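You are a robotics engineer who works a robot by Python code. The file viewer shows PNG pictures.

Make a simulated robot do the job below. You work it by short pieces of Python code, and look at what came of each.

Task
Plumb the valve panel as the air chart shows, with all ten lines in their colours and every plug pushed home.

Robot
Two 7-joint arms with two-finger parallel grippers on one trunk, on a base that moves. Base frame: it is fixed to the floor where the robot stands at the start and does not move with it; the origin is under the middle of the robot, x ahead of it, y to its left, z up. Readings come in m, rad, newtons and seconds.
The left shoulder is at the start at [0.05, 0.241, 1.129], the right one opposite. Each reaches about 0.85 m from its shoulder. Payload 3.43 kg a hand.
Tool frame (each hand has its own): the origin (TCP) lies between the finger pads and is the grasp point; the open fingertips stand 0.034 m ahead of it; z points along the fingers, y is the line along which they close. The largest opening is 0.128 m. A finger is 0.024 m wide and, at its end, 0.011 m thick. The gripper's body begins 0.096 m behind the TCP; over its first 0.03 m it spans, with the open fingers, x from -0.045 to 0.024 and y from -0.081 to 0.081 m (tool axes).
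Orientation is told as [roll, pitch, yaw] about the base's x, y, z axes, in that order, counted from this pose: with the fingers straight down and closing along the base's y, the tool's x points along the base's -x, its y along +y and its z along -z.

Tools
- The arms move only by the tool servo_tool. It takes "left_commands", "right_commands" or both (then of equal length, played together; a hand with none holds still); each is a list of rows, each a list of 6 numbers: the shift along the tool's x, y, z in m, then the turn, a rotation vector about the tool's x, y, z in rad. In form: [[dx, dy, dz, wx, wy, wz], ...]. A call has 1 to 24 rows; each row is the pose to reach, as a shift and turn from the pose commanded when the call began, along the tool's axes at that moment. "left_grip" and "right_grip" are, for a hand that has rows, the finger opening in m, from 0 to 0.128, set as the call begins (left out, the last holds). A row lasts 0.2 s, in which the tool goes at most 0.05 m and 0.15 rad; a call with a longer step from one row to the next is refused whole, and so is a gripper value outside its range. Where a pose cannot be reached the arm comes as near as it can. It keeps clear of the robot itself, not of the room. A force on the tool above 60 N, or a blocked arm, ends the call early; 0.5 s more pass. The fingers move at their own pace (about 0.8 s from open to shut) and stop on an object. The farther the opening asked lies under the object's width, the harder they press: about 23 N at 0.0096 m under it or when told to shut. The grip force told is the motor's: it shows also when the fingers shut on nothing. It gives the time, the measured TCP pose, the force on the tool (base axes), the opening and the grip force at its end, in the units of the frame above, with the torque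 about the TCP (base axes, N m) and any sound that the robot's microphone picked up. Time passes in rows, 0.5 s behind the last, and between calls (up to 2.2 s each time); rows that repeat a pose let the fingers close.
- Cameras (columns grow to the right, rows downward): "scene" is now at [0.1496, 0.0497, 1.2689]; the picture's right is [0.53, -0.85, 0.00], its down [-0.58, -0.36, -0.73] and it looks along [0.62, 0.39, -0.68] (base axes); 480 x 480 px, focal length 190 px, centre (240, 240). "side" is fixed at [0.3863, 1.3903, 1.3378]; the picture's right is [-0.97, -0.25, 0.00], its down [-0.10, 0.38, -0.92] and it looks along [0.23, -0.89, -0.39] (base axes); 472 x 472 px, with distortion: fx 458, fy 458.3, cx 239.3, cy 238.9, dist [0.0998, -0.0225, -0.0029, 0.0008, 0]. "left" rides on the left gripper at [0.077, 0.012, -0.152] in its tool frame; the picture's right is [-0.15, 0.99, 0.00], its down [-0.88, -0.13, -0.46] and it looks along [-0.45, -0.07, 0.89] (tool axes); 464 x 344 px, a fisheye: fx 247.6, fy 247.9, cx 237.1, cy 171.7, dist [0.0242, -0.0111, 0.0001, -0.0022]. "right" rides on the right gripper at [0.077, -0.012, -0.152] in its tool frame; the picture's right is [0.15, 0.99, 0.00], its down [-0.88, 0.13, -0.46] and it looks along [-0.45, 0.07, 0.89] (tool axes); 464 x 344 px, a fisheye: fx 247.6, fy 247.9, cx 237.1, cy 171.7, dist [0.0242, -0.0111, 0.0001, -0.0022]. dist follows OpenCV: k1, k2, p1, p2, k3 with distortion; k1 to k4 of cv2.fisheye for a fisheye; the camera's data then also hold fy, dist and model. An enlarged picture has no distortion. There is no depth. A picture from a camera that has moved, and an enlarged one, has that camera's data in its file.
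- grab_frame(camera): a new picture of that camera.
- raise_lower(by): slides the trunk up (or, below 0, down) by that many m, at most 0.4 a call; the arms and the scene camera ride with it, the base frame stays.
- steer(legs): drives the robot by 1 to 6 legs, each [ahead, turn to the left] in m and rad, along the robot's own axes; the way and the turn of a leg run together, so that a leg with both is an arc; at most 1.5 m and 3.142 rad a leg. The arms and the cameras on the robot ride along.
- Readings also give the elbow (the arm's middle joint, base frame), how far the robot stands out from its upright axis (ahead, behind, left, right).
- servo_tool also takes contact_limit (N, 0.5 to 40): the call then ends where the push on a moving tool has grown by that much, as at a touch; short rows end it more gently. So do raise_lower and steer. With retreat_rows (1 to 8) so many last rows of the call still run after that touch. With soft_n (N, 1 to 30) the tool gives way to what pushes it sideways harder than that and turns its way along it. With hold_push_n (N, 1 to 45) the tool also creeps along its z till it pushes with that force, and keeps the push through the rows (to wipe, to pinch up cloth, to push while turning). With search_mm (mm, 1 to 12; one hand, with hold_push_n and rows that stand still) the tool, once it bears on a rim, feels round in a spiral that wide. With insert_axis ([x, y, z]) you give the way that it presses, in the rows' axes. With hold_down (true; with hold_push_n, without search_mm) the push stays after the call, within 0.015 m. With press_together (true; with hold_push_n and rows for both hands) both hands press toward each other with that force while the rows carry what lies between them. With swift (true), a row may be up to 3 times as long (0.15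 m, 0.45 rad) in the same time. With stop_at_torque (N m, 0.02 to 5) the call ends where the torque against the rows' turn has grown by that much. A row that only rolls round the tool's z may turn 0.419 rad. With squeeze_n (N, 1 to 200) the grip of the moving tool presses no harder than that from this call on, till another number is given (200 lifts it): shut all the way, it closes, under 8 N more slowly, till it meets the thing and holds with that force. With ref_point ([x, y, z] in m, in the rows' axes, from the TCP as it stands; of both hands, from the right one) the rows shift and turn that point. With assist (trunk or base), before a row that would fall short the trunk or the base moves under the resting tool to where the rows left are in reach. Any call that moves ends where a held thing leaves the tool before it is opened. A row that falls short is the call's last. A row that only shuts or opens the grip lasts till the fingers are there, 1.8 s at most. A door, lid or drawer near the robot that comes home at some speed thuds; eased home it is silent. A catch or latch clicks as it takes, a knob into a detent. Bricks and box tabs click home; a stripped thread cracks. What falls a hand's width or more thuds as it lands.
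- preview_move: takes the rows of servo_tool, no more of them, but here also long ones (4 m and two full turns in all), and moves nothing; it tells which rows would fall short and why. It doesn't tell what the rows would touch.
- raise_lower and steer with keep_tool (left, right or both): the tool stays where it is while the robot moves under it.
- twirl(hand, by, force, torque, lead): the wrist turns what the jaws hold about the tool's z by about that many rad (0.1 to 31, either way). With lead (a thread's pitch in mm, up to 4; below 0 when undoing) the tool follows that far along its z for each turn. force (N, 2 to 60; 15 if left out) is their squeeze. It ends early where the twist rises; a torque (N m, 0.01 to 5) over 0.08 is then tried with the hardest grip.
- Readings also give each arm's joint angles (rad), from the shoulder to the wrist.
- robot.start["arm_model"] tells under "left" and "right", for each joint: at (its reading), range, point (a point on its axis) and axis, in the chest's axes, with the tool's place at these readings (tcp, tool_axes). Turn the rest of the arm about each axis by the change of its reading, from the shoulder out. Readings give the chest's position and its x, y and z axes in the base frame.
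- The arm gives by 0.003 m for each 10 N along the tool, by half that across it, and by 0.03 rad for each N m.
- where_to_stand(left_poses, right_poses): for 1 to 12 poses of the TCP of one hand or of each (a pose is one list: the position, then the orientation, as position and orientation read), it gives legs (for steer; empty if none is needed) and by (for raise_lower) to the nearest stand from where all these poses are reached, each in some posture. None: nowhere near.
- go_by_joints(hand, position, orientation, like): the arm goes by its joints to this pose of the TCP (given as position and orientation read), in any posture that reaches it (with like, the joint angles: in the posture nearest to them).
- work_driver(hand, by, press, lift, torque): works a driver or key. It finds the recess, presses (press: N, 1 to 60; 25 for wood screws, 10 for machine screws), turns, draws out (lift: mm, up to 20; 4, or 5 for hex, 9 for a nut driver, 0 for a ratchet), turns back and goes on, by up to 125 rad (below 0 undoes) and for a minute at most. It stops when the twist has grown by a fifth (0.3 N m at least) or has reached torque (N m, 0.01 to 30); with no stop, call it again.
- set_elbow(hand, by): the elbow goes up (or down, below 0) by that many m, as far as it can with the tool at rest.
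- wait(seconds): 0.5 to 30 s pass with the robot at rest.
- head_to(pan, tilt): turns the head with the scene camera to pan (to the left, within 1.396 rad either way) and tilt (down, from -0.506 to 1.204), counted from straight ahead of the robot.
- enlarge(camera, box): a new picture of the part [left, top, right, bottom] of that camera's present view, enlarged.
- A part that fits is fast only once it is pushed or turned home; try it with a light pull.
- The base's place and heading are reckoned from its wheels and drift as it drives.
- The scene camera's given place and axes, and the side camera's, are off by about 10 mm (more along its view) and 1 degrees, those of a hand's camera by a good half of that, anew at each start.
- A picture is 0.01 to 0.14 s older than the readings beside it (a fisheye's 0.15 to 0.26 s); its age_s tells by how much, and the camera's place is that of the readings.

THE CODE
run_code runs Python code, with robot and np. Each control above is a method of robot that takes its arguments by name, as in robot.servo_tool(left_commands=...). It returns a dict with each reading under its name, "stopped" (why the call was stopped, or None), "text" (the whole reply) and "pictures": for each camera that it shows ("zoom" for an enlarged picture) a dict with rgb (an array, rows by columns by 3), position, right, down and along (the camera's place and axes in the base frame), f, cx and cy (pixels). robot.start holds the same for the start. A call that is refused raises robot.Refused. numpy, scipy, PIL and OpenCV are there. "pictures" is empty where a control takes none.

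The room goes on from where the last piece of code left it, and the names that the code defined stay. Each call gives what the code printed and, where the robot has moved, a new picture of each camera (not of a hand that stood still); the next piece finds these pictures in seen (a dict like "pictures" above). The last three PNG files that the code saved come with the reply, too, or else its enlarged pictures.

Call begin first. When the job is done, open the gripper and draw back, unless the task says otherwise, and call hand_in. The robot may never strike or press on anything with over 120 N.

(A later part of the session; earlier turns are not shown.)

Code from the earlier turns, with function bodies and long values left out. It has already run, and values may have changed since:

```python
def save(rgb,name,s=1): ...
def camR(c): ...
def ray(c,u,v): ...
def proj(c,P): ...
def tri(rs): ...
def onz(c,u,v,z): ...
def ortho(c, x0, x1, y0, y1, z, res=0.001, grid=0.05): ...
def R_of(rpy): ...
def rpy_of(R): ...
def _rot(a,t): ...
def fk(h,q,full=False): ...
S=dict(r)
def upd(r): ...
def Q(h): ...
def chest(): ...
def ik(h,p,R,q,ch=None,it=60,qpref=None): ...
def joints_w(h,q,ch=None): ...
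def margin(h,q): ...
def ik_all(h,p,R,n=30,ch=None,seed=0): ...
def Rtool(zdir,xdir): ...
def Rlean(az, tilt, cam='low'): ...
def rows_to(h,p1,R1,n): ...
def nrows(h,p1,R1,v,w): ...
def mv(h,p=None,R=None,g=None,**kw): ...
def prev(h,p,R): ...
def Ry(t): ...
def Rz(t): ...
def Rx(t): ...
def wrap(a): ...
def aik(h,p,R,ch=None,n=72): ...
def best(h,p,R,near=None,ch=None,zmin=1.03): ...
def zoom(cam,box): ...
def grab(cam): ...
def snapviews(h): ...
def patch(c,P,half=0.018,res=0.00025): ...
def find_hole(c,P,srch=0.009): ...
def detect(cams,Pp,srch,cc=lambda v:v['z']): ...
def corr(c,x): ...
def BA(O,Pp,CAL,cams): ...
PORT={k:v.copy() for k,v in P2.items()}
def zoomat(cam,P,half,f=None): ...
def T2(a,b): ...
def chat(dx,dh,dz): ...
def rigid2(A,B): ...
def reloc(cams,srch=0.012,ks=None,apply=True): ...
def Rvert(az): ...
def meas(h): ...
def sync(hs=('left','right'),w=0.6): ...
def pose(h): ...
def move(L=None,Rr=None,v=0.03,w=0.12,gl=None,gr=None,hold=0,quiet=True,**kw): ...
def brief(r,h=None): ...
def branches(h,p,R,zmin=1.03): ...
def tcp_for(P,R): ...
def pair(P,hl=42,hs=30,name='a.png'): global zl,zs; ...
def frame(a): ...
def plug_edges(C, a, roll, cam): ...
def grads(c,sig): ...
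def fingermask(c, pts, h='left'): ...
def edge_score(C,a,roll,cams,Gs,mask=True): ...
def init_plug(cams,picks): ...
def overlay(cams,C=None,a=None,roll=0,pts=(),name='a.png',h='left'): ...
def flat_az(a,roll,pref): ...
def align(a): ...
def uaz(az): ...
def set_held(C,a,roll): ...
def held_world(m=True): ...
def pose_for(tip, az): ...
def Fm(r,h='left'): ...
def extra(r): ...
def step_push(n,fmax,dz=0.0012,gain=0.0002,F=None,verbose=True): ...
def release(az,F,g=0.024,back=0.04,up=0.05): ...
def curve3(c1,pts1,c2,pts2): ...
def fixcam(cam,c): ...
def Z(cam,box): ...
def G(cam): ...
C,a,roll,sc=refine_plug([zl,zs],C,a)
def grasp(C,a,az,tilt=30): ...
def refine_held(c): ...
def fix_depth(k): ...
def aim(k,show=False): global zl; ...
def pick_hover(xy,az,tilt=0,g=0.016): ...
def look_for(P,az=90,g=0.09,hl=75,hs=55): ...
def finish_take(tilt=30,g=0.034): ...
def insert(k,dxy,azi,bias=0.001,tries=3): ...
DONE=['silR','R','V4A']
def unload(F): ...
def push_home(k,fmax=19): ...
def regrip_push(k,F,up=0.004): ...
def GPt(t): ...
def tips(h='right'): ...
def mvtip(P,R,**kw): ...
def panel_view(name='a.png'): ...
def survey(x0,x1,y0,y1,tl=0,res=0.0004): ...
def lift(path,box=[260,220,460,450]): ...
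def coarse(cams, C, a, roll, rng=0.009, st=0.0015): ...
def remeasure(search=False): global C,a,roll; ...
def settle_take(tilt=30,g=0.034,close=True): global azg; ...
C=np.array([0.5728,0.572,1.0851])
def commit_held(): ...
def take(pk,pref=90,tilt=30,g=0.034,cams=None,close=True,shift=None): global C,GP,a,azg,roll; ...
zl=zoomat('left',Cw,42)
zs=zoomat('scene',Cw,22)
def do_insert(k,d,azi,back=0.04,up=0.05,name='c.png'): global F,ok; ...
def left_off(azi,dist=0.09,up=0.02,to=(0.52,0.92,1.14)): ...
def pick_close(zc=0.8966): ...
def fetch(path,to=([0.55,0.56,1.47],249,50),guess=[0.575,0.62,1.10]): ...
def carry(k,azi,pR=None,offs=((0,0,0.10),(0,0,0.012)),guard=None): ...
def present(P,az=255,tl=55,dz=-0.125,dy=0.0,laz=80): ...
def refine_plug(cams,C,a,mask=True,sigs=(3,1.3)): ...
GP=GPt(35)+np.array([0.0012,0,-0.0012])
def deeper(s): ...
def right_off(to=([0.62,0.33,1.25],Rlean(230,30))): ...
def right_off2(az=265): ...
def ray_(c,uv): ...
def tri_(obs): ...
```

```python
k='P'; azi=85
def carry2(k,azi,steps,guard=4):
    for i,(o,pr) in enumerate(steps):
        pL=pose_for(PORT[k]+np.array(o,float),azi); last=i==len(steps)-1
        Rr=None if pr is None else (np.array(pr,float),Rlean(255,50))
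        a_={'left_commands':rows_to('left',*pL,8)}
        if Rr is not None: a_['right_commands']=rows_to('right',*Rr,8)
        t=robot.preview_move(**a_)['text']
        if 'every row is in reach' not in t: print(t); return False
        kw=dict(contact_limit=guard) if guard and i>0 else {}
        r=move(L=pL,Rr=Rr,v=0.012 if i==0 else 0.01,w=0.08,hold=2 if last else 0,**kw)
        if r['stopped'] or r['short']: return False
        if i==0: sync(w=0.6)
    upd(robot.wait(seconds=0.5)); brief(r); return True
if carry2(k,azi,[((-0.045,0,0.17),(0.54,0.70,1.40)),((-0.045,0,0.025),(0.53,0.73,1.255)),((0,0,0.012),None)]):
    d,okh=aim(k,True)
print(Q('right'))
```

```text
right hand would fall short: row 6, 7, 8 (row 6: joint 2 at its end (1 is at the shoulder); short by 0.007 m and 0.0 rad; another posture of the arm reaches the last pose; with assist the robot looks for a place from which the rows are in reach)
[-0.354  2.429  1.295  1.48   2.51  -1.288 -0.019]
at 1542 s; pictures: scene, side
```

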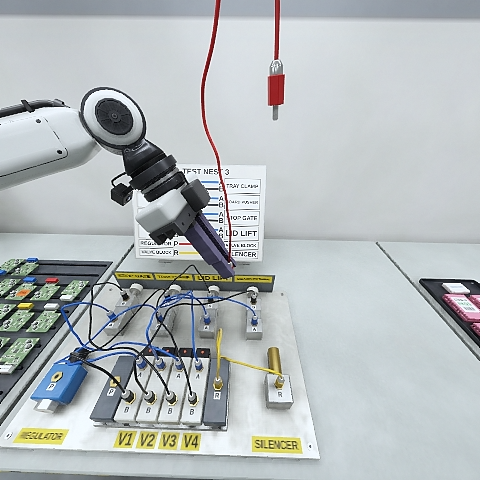

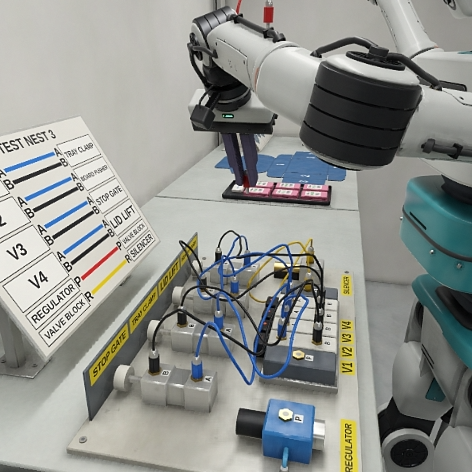

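```python
print(np.round(robot.start['arm_model']['right']['range'],2).tolist())
print([k_ for k_ in S.keys()])
print(S.get('right_elbow'))
for p_ in ([0.54,0.66,1.40],[0.54,0.68,1.38],[0.53,0.68,1.24],[0.53,0.73,1.255],[0.56,0.73,1.24],[0.58,0.76,1.22]):
    for az_,tl_ in ((255,50),(265,60)):
        print(p_,az_,tl_,prev('right',p_,Rlean(az_,tl_))[:130])
```

```text
[[-1.15, 2.97], [-0.4, 2.57], [-2.57, 2.57], [0.03, 2.51], [-2.86, 2.86], [-2.01, 2.01], [-3.0, 3.0]]
['stopped', 'text', 'time_s', 'left_position', 'left_orientation', 'left_wrist_force', 'left_ft_torque', 'left_gripper_width', 'left_grip_force', 'left_joint angles', 'left_elbow', 'right_position', 'right_orientation', 'right_wrist_force', 'right_ft_torque', 'right_gripper_width', 'right_grip_force', 'right_joint angles', 'right_elbow', 'trunk travel left (down, up)', 'robot x, y, heading', 'stands out', 'chest position', 'chest axes', 'head pan, tilt', 'cut short', 'pictures', "right joints allow a turn about the tool's z of", "left joints allow a turn about the tool's z of", 'left_mean force', 'right_mean force', 'right hand out of reach, approached as far as the arm can', 'stopped in row 7 (right hand)', 'stopped in row 12 (left hand)', 'heard', 'stopped in row 5 (right hand)', 'stopped in row 6 (right hand)']
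[0.3924, 0.1665, 1.4622]
[0.54, 0.66, 1.4] 255 50 every row is in reach
[0.54, 0.66, 1.4] 265 60 every row is in reach
[0.54, 0.68, 1.38] 255 50 every row is in reach
[0.54, 0.68, 1.38] 265 60 every row is in reach
[0.53, 0.68, 1.24] 255 50 every row is in reach
[0.53, 0.68, 1.24] 265 60 every row is in reach
[0.53, 0.73, 1.255] 255 50 right hand would fall short: row 7, 8 (row 7: joint 2 at its end (1 is at the shoulder); short by 0.013 m and 0.0 rad; another pos
[0.53, 0.73, 1.255] 265 60 every row is in reach
[0.56, 0.73, 1.24] 255 50 right hand would fall short: row 6, 7, 8 (row 6: the arm would meet the other arm; short by 0.038 m and 0.017 rad; another posture
[0.56, 0.73, 1.24] 265 60 right hand would fall short: row 6, 7, 8 (row 6: the arm would meet the other arm; short by 0.041 m and 0.035 rad; another posture
[0.58, 0.76, 1.22] 255 50 right hand would fall short: row 5, 6, 7, 8 (row 5: the arm would meet the other arm; short by 0.033 m and 0.017 rad; the last pos
[0.58, 0.76, 1.22] 265 60 right hand would fall short: row 5, 6, 7, 8 (row 5: the arm would meet the other arm; short by 0.031 m and 0.035 rad; the last pos
at 1542 s; pictures: scene, side
```

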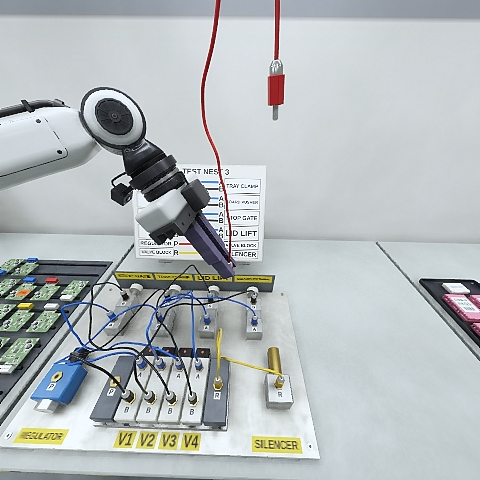

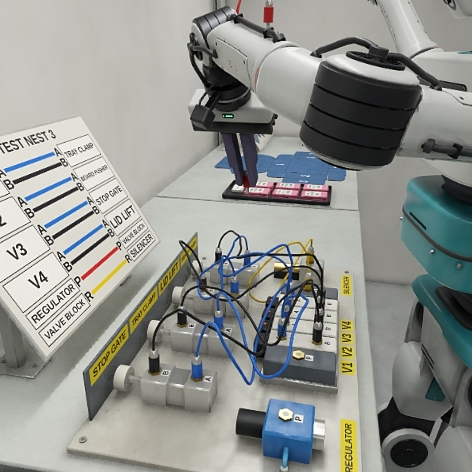

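```python
def carry2(k,azi,steps,RR,guard=4):
    for i,(o,pr) in enumerate(steps):
        pL=pose_for(PORT[k]+np.array(o,float),azi); last=i==len(steps)-1
        Rr=None if pr is None else (np.array(pr,float),RR)
        a_={'left_commands':rows_to('left',*pL,8)}
        if Rr is not None: a_['right_commands']=rows_to('right',*Rr,8)
        t=robot.preview_move(**a_)['text']
        if 'every row is in reach' not in t: print(t); return False
        kw=dict(contact_limit=guard) if guard and i>0 else {}
        r=move(L=pL,Rr=Rr,v=0.012 if i==0 else 0.01,w=0.08,hold=2 if last else 0,**kw)
        if r['stopped'] or r['short']: return False
        if i==0: sync(w=0.6)
    upd(robot.wait(seconds=0.5)); brief(r); return True
if carry2(k,azi,[((-0.045,0,0.17),(0.53,0.69,1.39)),((-0.045,0,0.025),(0.52,0.71,1.245)),((0,0,0.012),None)],Rlean(267,58)):
    d,okh=aim(k,True)
print(Q('right'))
```

```text
l p[0.4431 0.8385 0.9751] F[-0.4, 0.3, -1.1] w0.0128 g23.1 | r p[0.5233 0.7094 1.2453] F[0.4, -0.5, -0.3] w0.0033 g23.0  ['left_mean force: [-0.31, -0.02, 0.06]', 'right_mean force: [-0.17, 0.24, 0.26]']
aim P fit [ 0.9  0.4 -1.4] hole-map [-0.8 -0.7  0. ] hole-tip [  1.5  -1.6 -12. ]
[-0.766  2.536  1.173  2.07   2.194 -0.374  0.002]
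at 1557 s; pictures: scene, right, left, side, a.png
```

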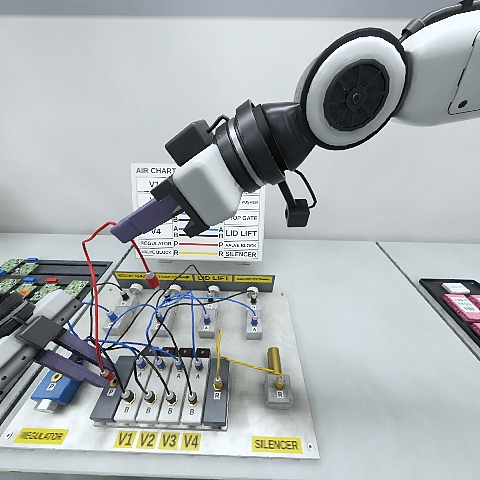

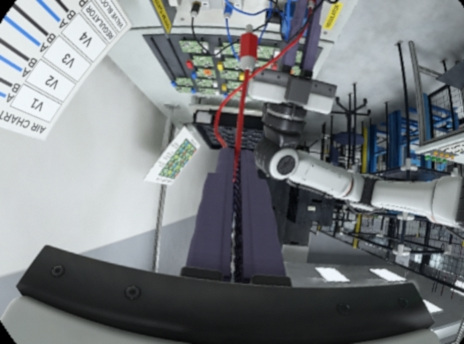

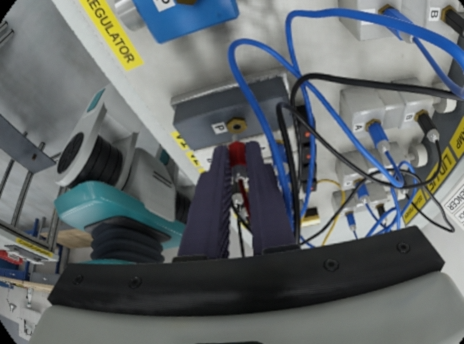

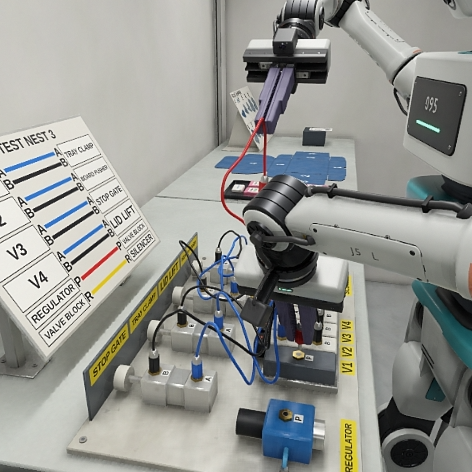

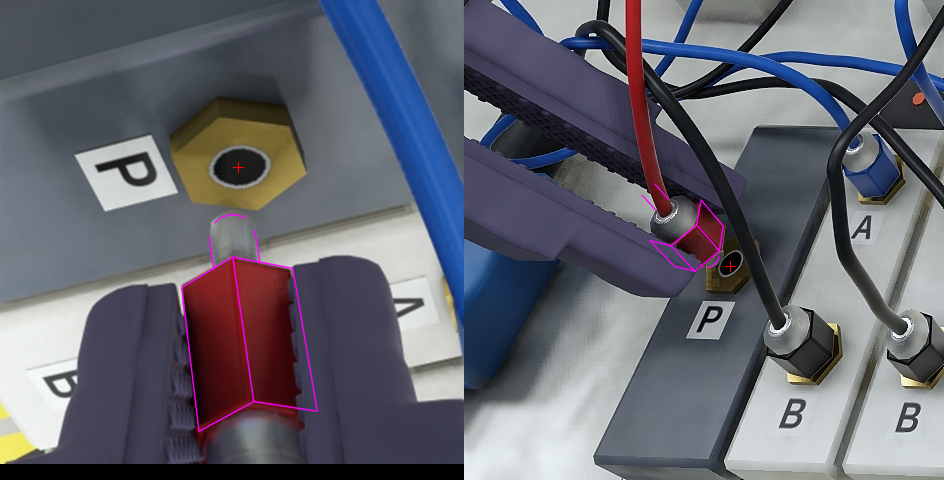

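```python
print(do_insert(k,d,azi,back=0.045,up=0.07))
```

```text
-3.2:0,0,0 -1.2:0,0,0 0.4:0,0,0 0.9:0,1,2 2.3:0,0,4 4.6:0,0,4 5.0:-1,0,4 5.9:0,0,7 6.2:-1,1,8 6.7:-1,1,11 6.1:-1,2,12 10.1:-2,0,10 10.7:-1,-1,10*['heard: snap'] 12.0:0,-2,12 12.0:-1,0,15
snap True tip-port [  1.9   0.5 -12. ]
release at [ 0.67 -1.89  2.2 ]
True
at 1574 s; pictures: scene, left, side, c.png
```

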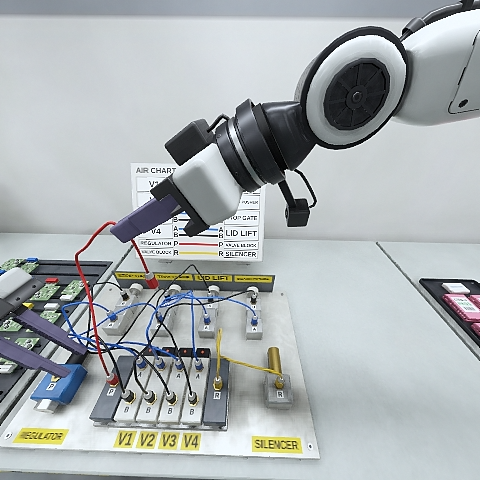

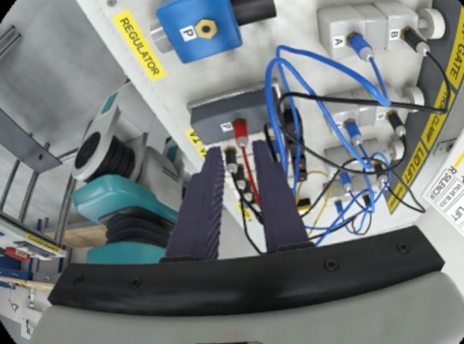

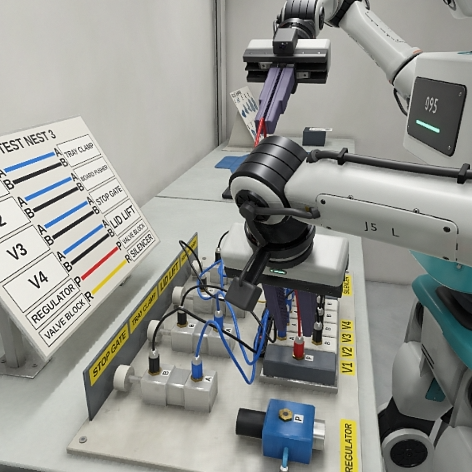

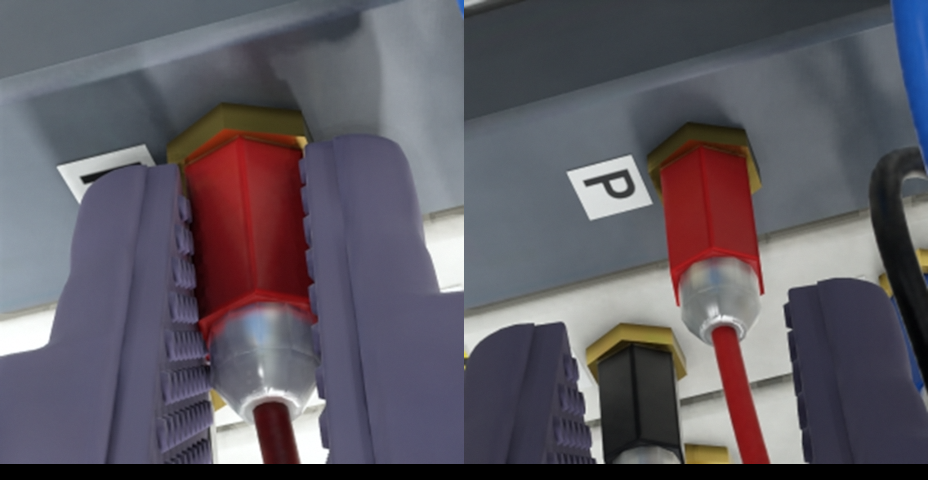

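```python
print(prev('right',[0.60,0.72,1.22],Rlean(265,58)))
print(present([0.60,0.72,1.22],az=265,tl=58,dz=-0.125,laz=78))
```

```text
every row is in reach
r p[0.602  0.7193 1.2196] F[0.9, -0.5, 0.3] w0.0033 g22.5  
  err {'right': array([ 0.002 , -0.0007, -0.0004,  0.0087])}
True
at 1586 s; pictures: scene, right, left, side, a.png
```

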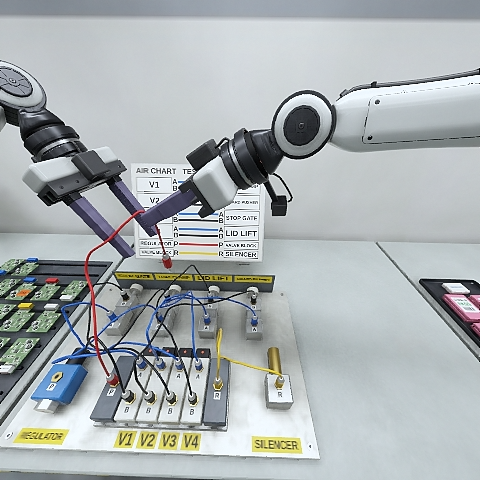

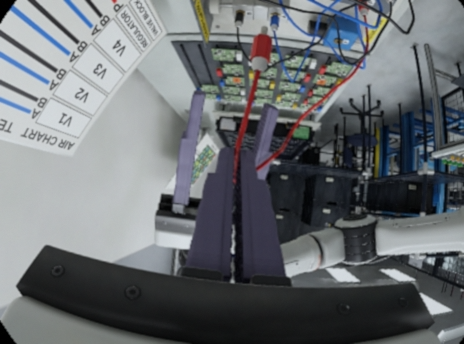

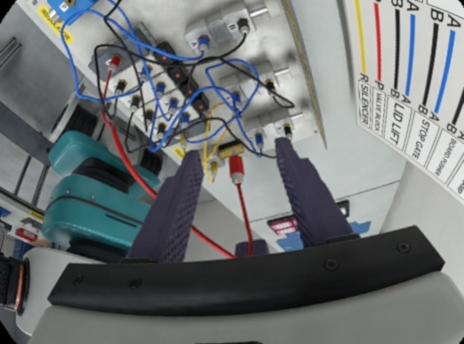

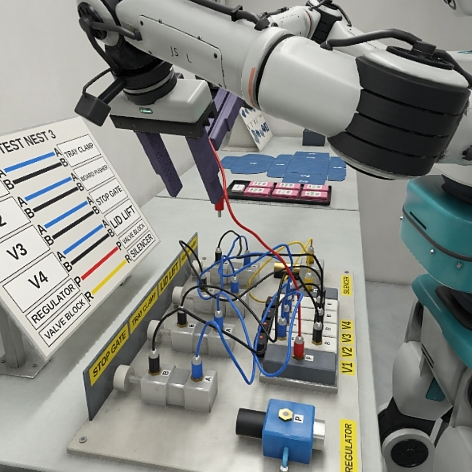

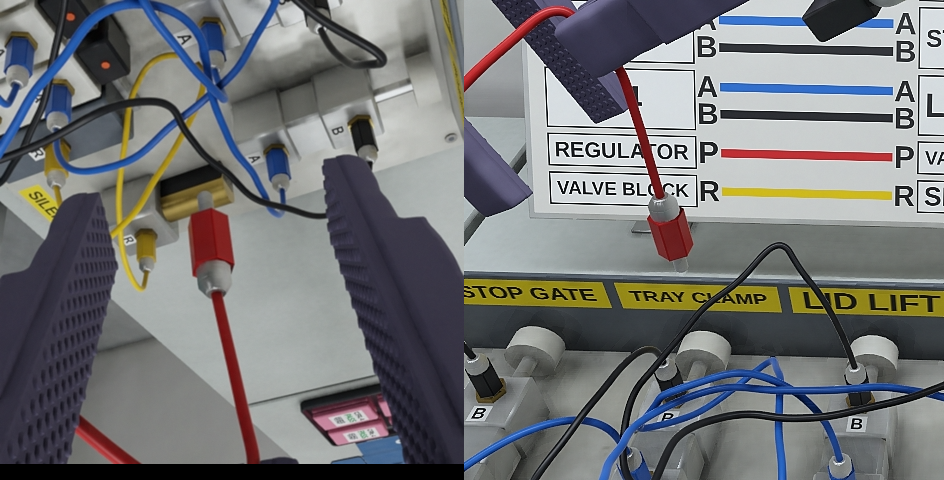

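```python
print(take((((204,192),(217,291)),((683,272),(659,196))),pref=80,tilt=35))
```

```text
L 0.0458 [0.5954 0.7332 1.1063] [ 0.1 -0.3  1.6] [-0.0528 -0.0419 -0.9977] sc 9.7
right force [ 0.2  -0.06 -0.59]
az 61
[0.599  0.7356 1.1034] [ 3.6  2.4 -2.9] [-0.0422 -0.0397 -0.9983] sc 8.2 az 55
[0.5992 0.7356 1.1034] [ 0.2  0.  -0.1] [-0.0384 -0.0369 -0.9986] sc 8.2 az 55
grip 0.0129 23.1 [-0.11  0.13  0.01]
{'C': array([0.0013, 0.    , 0.0314]), 'a': array([0.5743, 0.0011, 0.8187])}
in-hand [ 0.5585  0.8898 -0.8631]
right-plug [ 0.0028 -0.0163  0.1162]
held [0.0004 0.     0.0311] corner margin 1.9 mm
True
at 1596 s; pictures: scene, left, side, a.png, b.png
```

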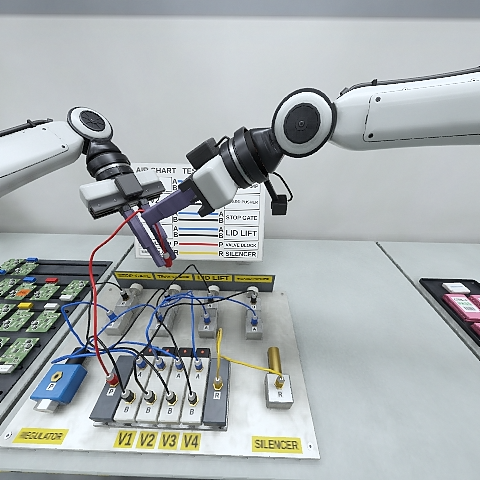

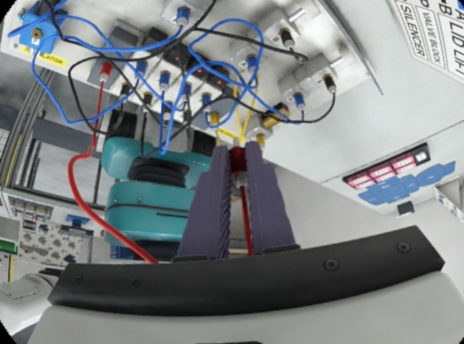

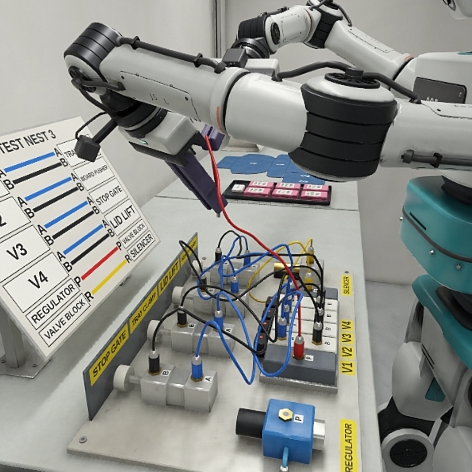

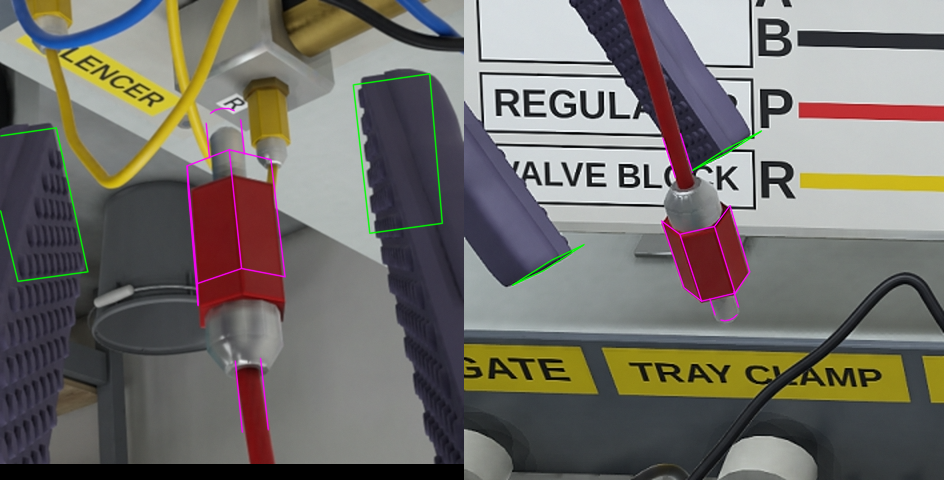

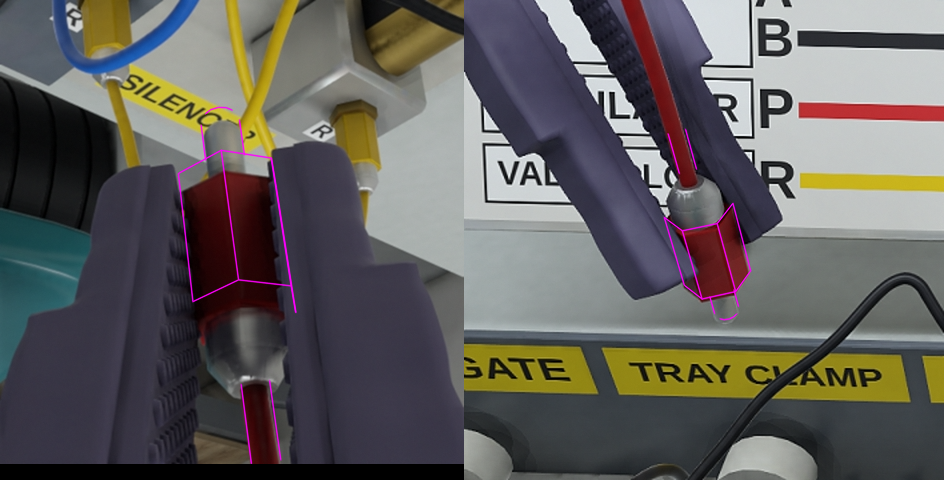

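```python
print(GP)
mv('left',g=0.044,hold=4)
Rg=align(a)@Rlean(60,35)
mv('left',tcp_for(C+uaz(60)*0.028,Rg),Rg,v=0.008,hold=2)
Rg=align(a)@Rlean(78,35)
mv('left',tcp_for(C+uaz(78)*0.03,Rg),Rg,v=0.008,w=0.06,hold=2)
upd(robot.wait(seconds=2)); _=pair(C)
```

```text
[0.001  0.     0.0319]
at 1602 s; pictures: scene, left, side, a.png
```

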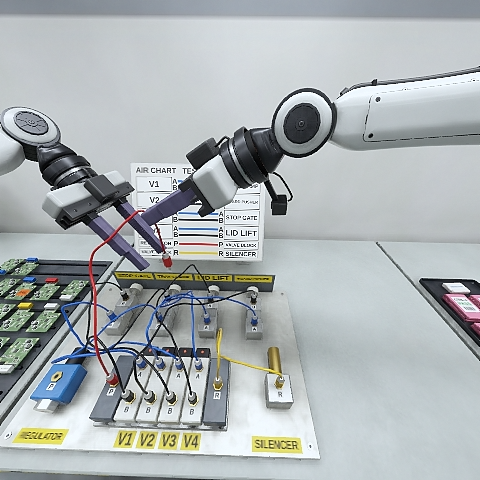

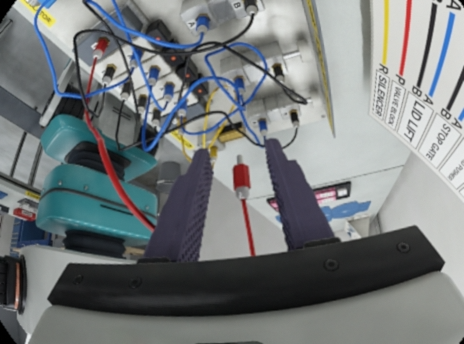

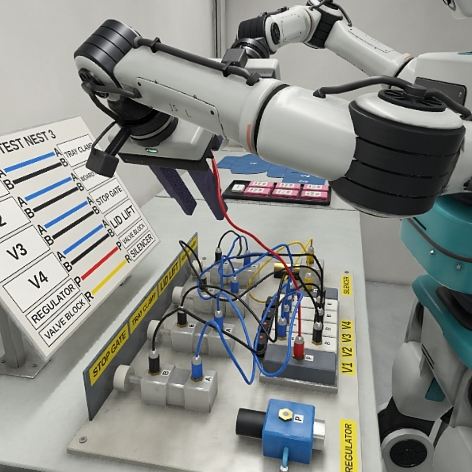

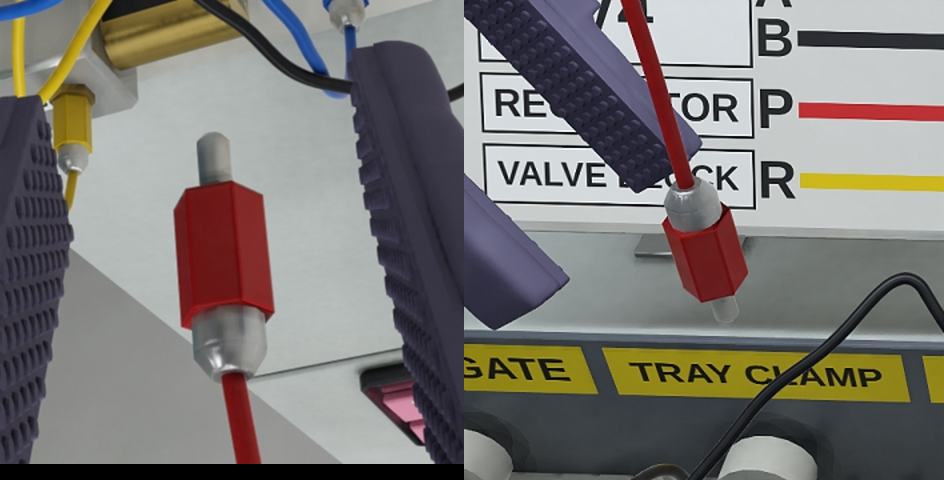

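```python
C0,a0,L=init_plug([zl,zs],[((212,134),(233,374)),((727-464,322),(685-464,183))]); print(C0,a0,L)
C,a,roll,sc=refine_plug([zl,zs],C0,a0); print(C,a,sc,flat_az(a,roll,70)); overlay([zl,zs],C,a,roll)
```

```text
[0.5959 0.7338 1.1054] [-0.0271 -0.0307 -0.9992] 0.04568023713696628
[0.5962 0.7337 1.1067] [-0.0234 -0.0369 -0.999 ] 9.297767612002922 54.564639127434845
at 1602 s; pictures: a.png
```

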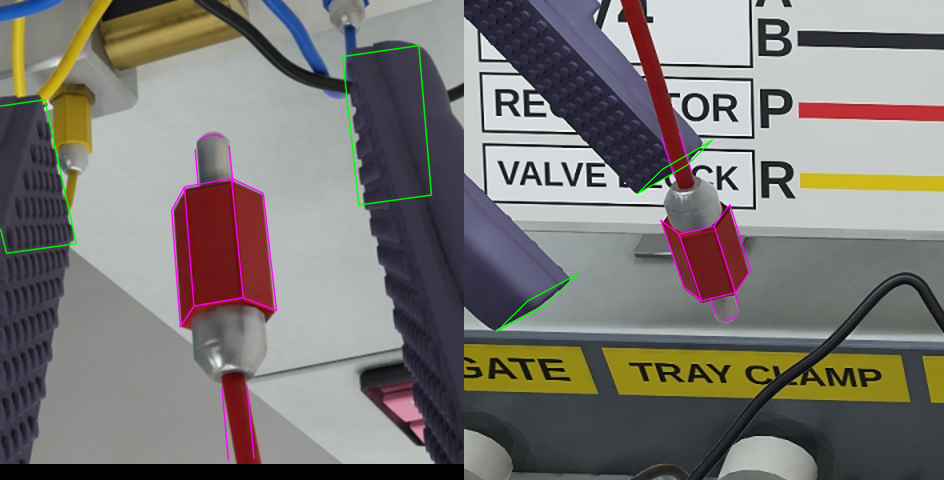

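```python
azg=55; Rg=align(a)@Rlean(azg,35)
mv('left',tcp_for(C+uaz(azg)*0.028,Rg),Rg,v=0.008,w=0.06,hold=2); upd(robot.wait(seconds=1))
finish_take(35,0.034); commit_held()
```

```text
grip 0.0132 23.2 [ 0.05 -0.09 -0.04]
{'C': array([0.0025, 0.    , 0.0315]), 'a': array([ 0.5723, -0.0029,  0.82  ])}
in-hand [ 0.4757 -0.2581 -0.4842]
held [0.0027 0.     0.0316] corner margin 3.7 mm
at 1609 s; pictures: scene, left, side, b.png
```

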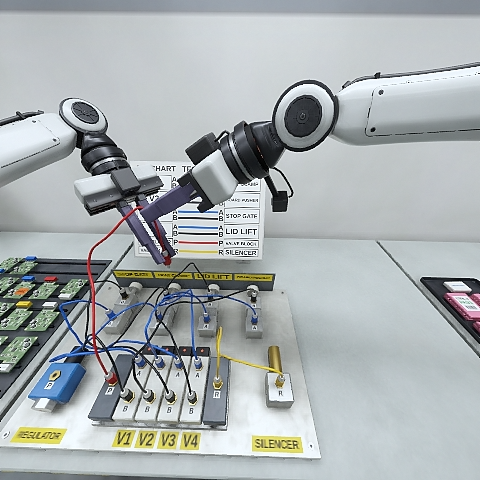

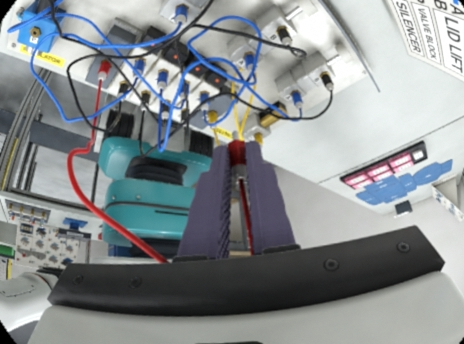

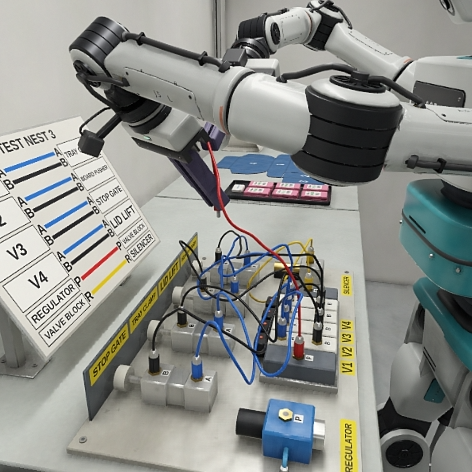

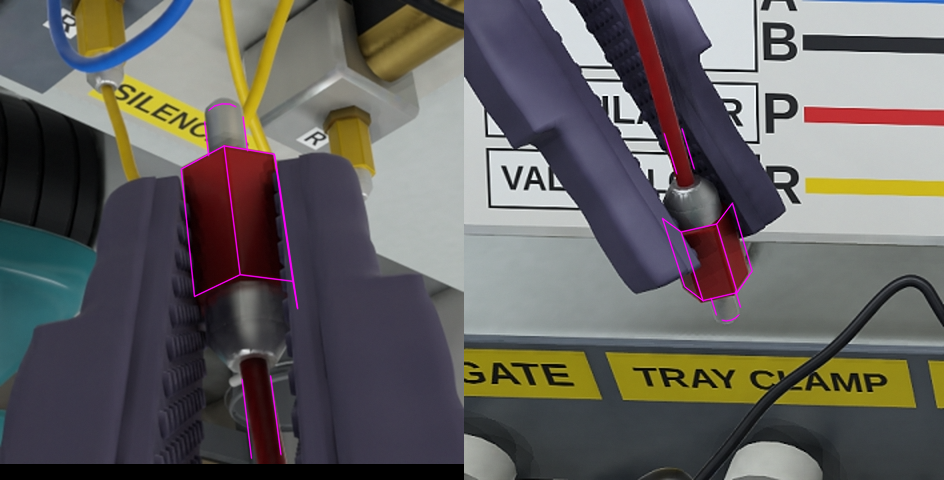

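```python
okr=right_off2(265); print(okr)
k='regP'; azi=95
if okr and carry(k,azi,None,offs=((0.06,-0.08,0.18),(0,0.015,0.14),(0,0.015,0.018),(0,0,0.012)),guard=4):
    d,okh=aim(k,True)
```

```text
True
l p[0.4398 0.9643 0.9765] F[-0.4, 0.3, -0.3] w0.0131 g22.6 | r p[0.6173 0.3325 1.2504] F[-0.2, 0.3, -0.1] w0.0455 g0.0  ['left_mean force: [-0.36, 0.06, 0.05]', 'right_mean force: [-0.12, 0.16, -0.38]']
aim regP fit [ 0.8 -0.2 -0.7] hole-map [1.5 0.5 0. ] hole-tip [  0.6  -1.8 -12.5]
at 1637 s; pictures: scene, right, left, side, a.png
```

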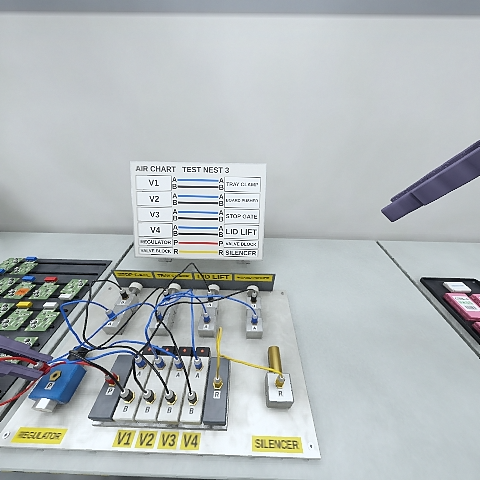

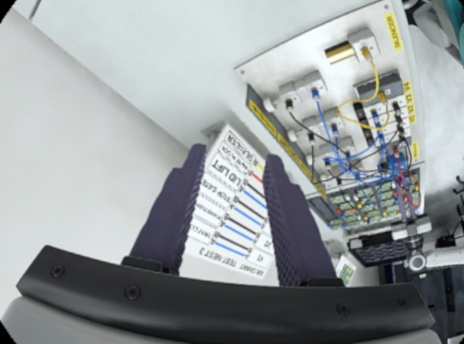

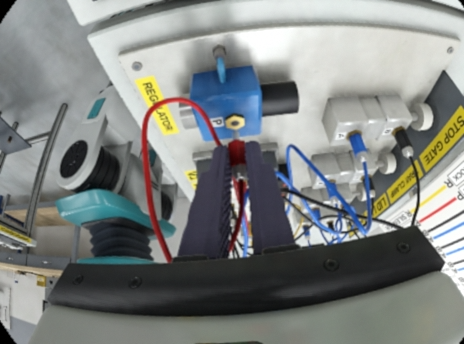

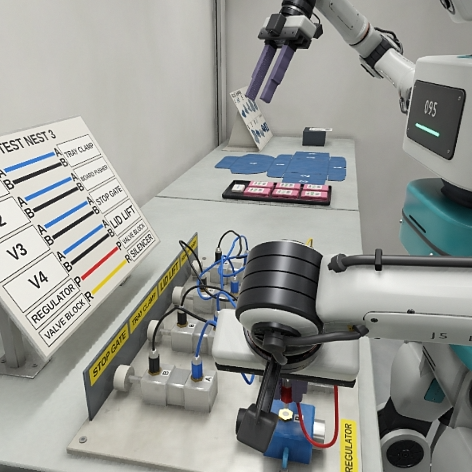

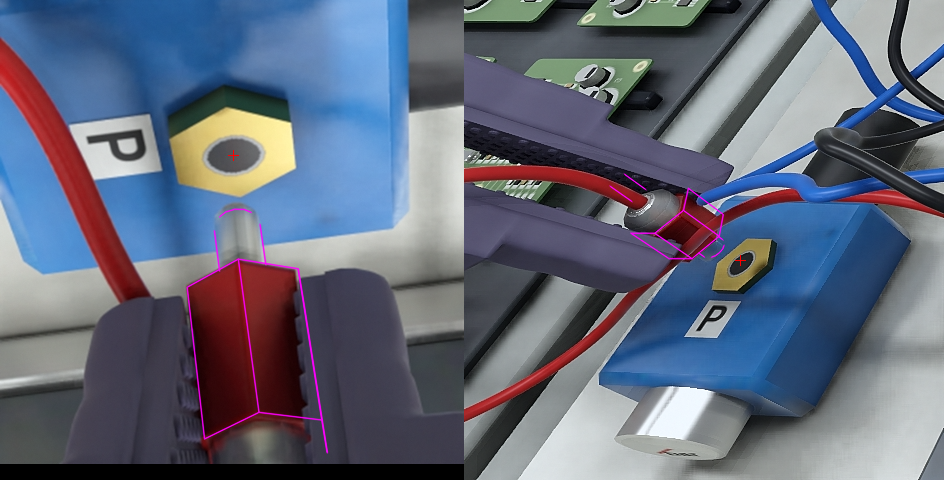

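```python
cl=zoomat('left',PORT[k]+[-0.02,0,0.02],60); cs=zoomat('scene',PORT[k]+[0,-0.01,0.02],55); cd=zoomat('side',PORT[k]+[0,0,0.02],60)
overlay([cl,cs,cd],h=None)
def red_mask(c):
    im=c['rgb'].astype(int); return (im[...,0]>1.7*im[...,1])&(im[...,0]>1.7*im[...,2])&(im[...,0]>70)
def prj(c,X):
    d_=X-np.array(c['position']); z_=d_@np.array(c['along']); return c['cx']+c['f']*(d_@np.array(c['right']))/z_, c['cy']+c['f']*(d_@np.array(c['down']))/z_
g_=np.stack(np.meshgrid(np.arange(0.38,0.47,0.002),np.arange(0.88,1.03,0.002),np.arange(0.89,0.99,0.002),indexing='ij'),-1).reshape(-1,3)
ok_=np.ones(len(g_),bool)
for c in (cl,cs):
    m=red_mask(c); u,v=prj(c,g_); ins=(u>=0)&(u<m.shape[1])&(v>=0)&(v<m.shape[0]); o=np.zeros(len(g_),bool); o[ins]=m[v[ins].astype(int),u[ins].astype(int)]; ok_&=o
P_=g_[ok_]-PORT[k]
for y in np.arange(-0.06,0.08,0.006):
    s_=P_[(np.abs(P_[:,1]-y)<0.003)&(P_[:,0]<-0.009)]
    if len(s_): print(round(y,3),np.round(s_.mean(0)*1000),len(s_))
```

```text
0.006 [-15.   7.  24.] 2
0.012 [-16.  12.  20.] 12
0.018 [-19.  17.  15.] 17
0.024 [-23.  24.   9.] 15
0.03 [-27.  30.   4.] 12
0.036 [-34.  35.   3.] 19
0.042 [-43.  42.   5.] 24
0.048 [-50.  46.  10.] 10
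at 1637 s; pictures: a.png
```

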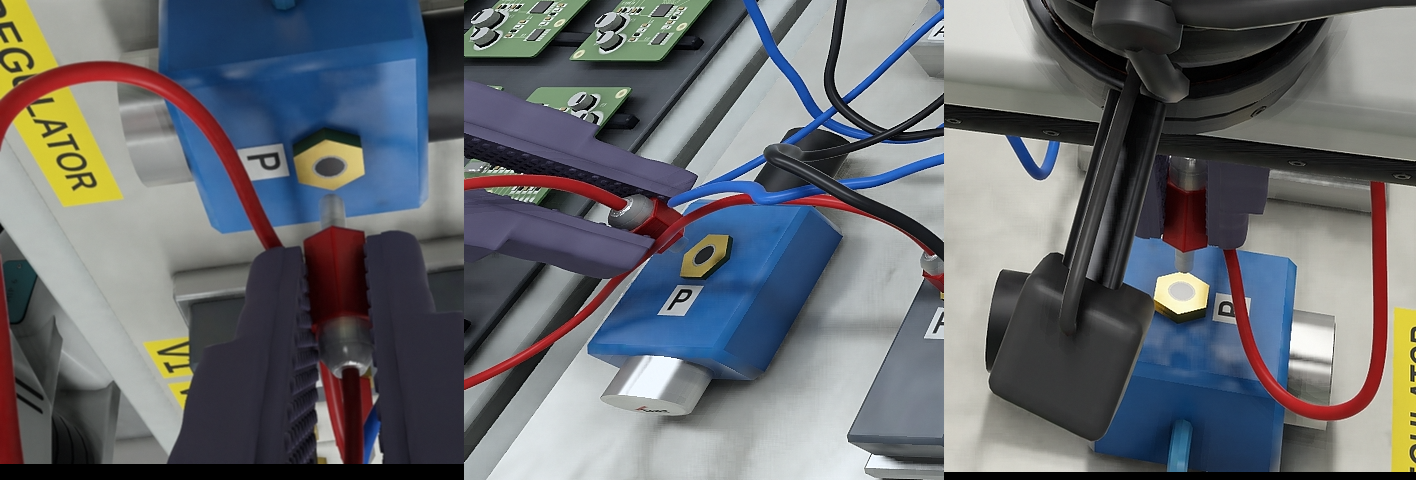

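```python
if carry(k,azi,None,offs=((0.012,0,0.045),(0.032,0.004,0.045),(0.032,0.004,0.008),(0,0,0.008)),guard=4):
    d,okh=aim(k,False)
    cl=zoomat('left',PORT[k]+[-0.01,0,0.02],45); cs=zoomat('scene',PORT[k]+[0,-0.01,0.02],45); cd=zoomat('side',PORT[k]+[0,0,0.02],40)
    overlay([cl,cs,cd],h=None)
```

```text
l p[0.4387 0.9621 0.9709] F[-0.5, -0.6, -0.3] w0.0131 g23.6 | r p[0.6172 0.3304 1.2515] F[-0.1, 0.0, -0.1] w0.0455 g0.0  ['left_mean force: [-0.13, -0.57, -0.33]', 'right_mean force: [0.19, -0.31, -0.25]']
aim regP fit [ 0.8 -0.3 -0.9] hole-map [ 2.8 -1.3  0. ] hole-tip [ 3.1 -1.7 -6.9]
at 1645 s; pictures: scene, left, side, a.png
```

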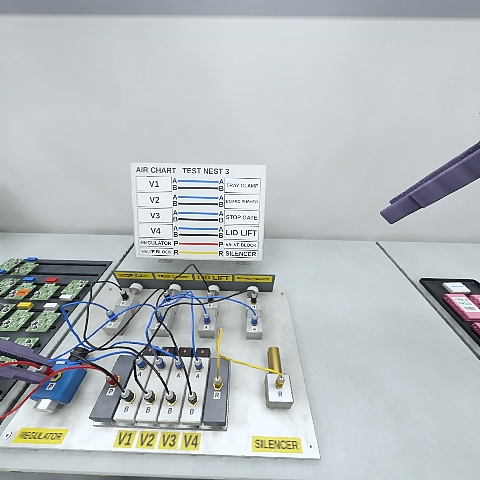

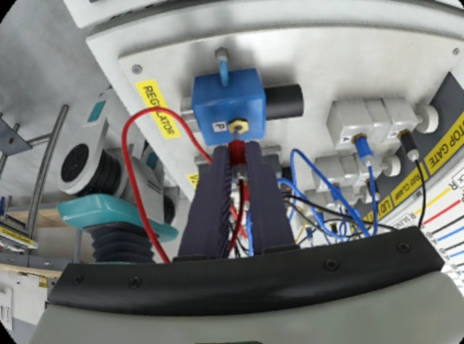

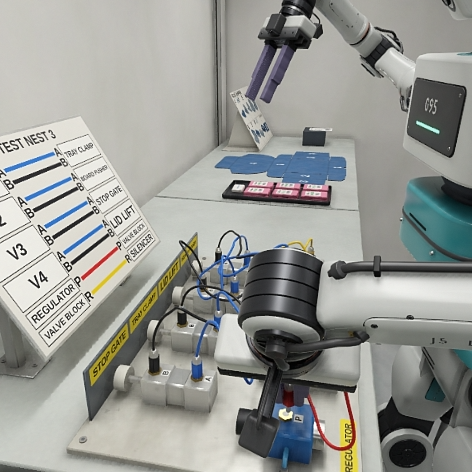

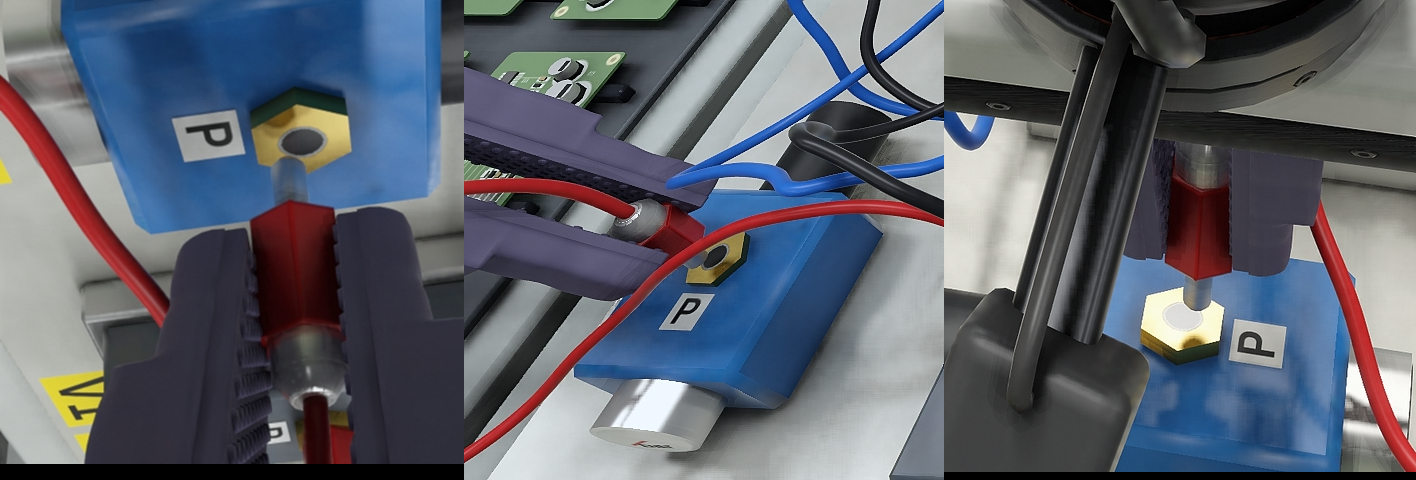

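```python
print(do_insert(k,d,azi,back=0.04,up=0.06)); print(DONE)
```

```text
-2.5:0,0,0 0.2:0,0,0 0.4:1,-1,1 0.3:1,-2,1 2.9:-1,-1,4 4.4:0,-1,3 5.7:-2,-1,6 6.0:-1,-1,7 5.4:-1,-1,8 5.9:-2,0,10 6.8:0,0,11 7.7:-1,0,13 10.5:0,0,10*['heard: snap'] 11.5:0,2,14 11.6:-2,1,16
snap True tip-port [  1.4  -0.1 -11.6]
release at [ 1.49 -0.76  3.04]
True
['silR', 'R', 'V4A', 'lidA', 'V4B', 'lidB', 'V3A', 'stopA', 'bpA', 'V2A', 'trayA', 'V1A', 'V3B', 'stopB', 'bpB', 'V2B', 'trayB', 'V1B', 'P', 'regP']
at 1661 s; pictures: scene, left, side, c.png
```

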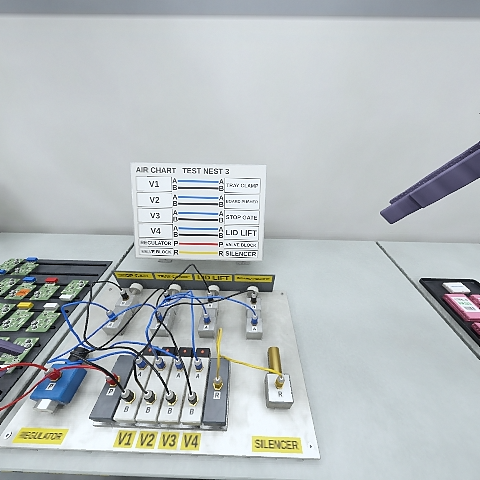

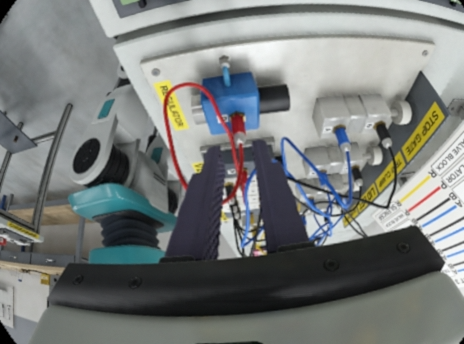

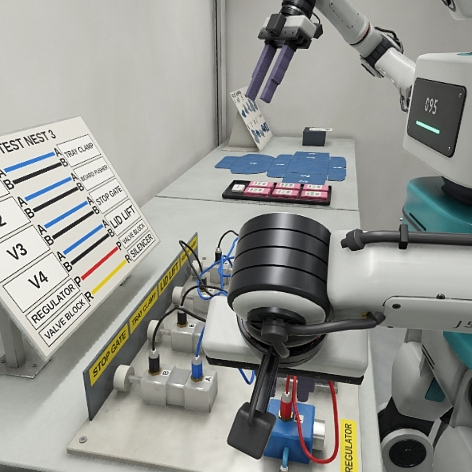

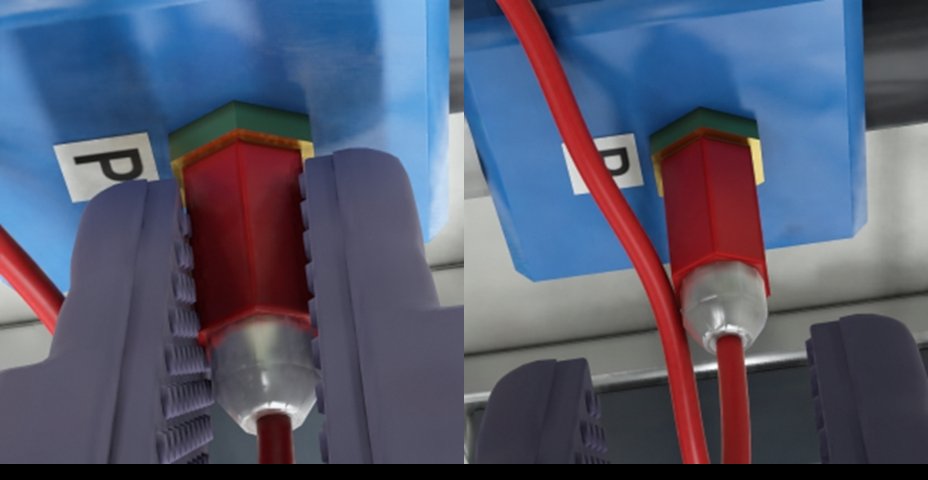

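```python
pc,Rc=pose('left')
r=mv('left',pc+uaz(azi)*0.06+[0,0,0.03],Rc,v=0.008,contact_limit=3); brief(r,'left')
save(G('left')['rgb'],'c.png')
if not r['stopped']:
    r=mv('left',pc+uaz(azi)*0.07+[0.03,0,0.14],Rc,v=0.01,contact_limit=3); brief(r,'left')
overlay([zoomat('scene',[0.50,0.80,0.95],120),Z('side',[130,220,370,460])],h=None)
```

```text
l p[0.4315 1.0598 1.0415] F[-0.1, -1.0, 0.1] w0.0238 g0.1  
l p[0.4586 1.0717 1.1505] F[-0.2, -0.3, 0.0] w0.0238 g0.0
at 1669 s; pictures: scene, left, side, c.png, a.png
```

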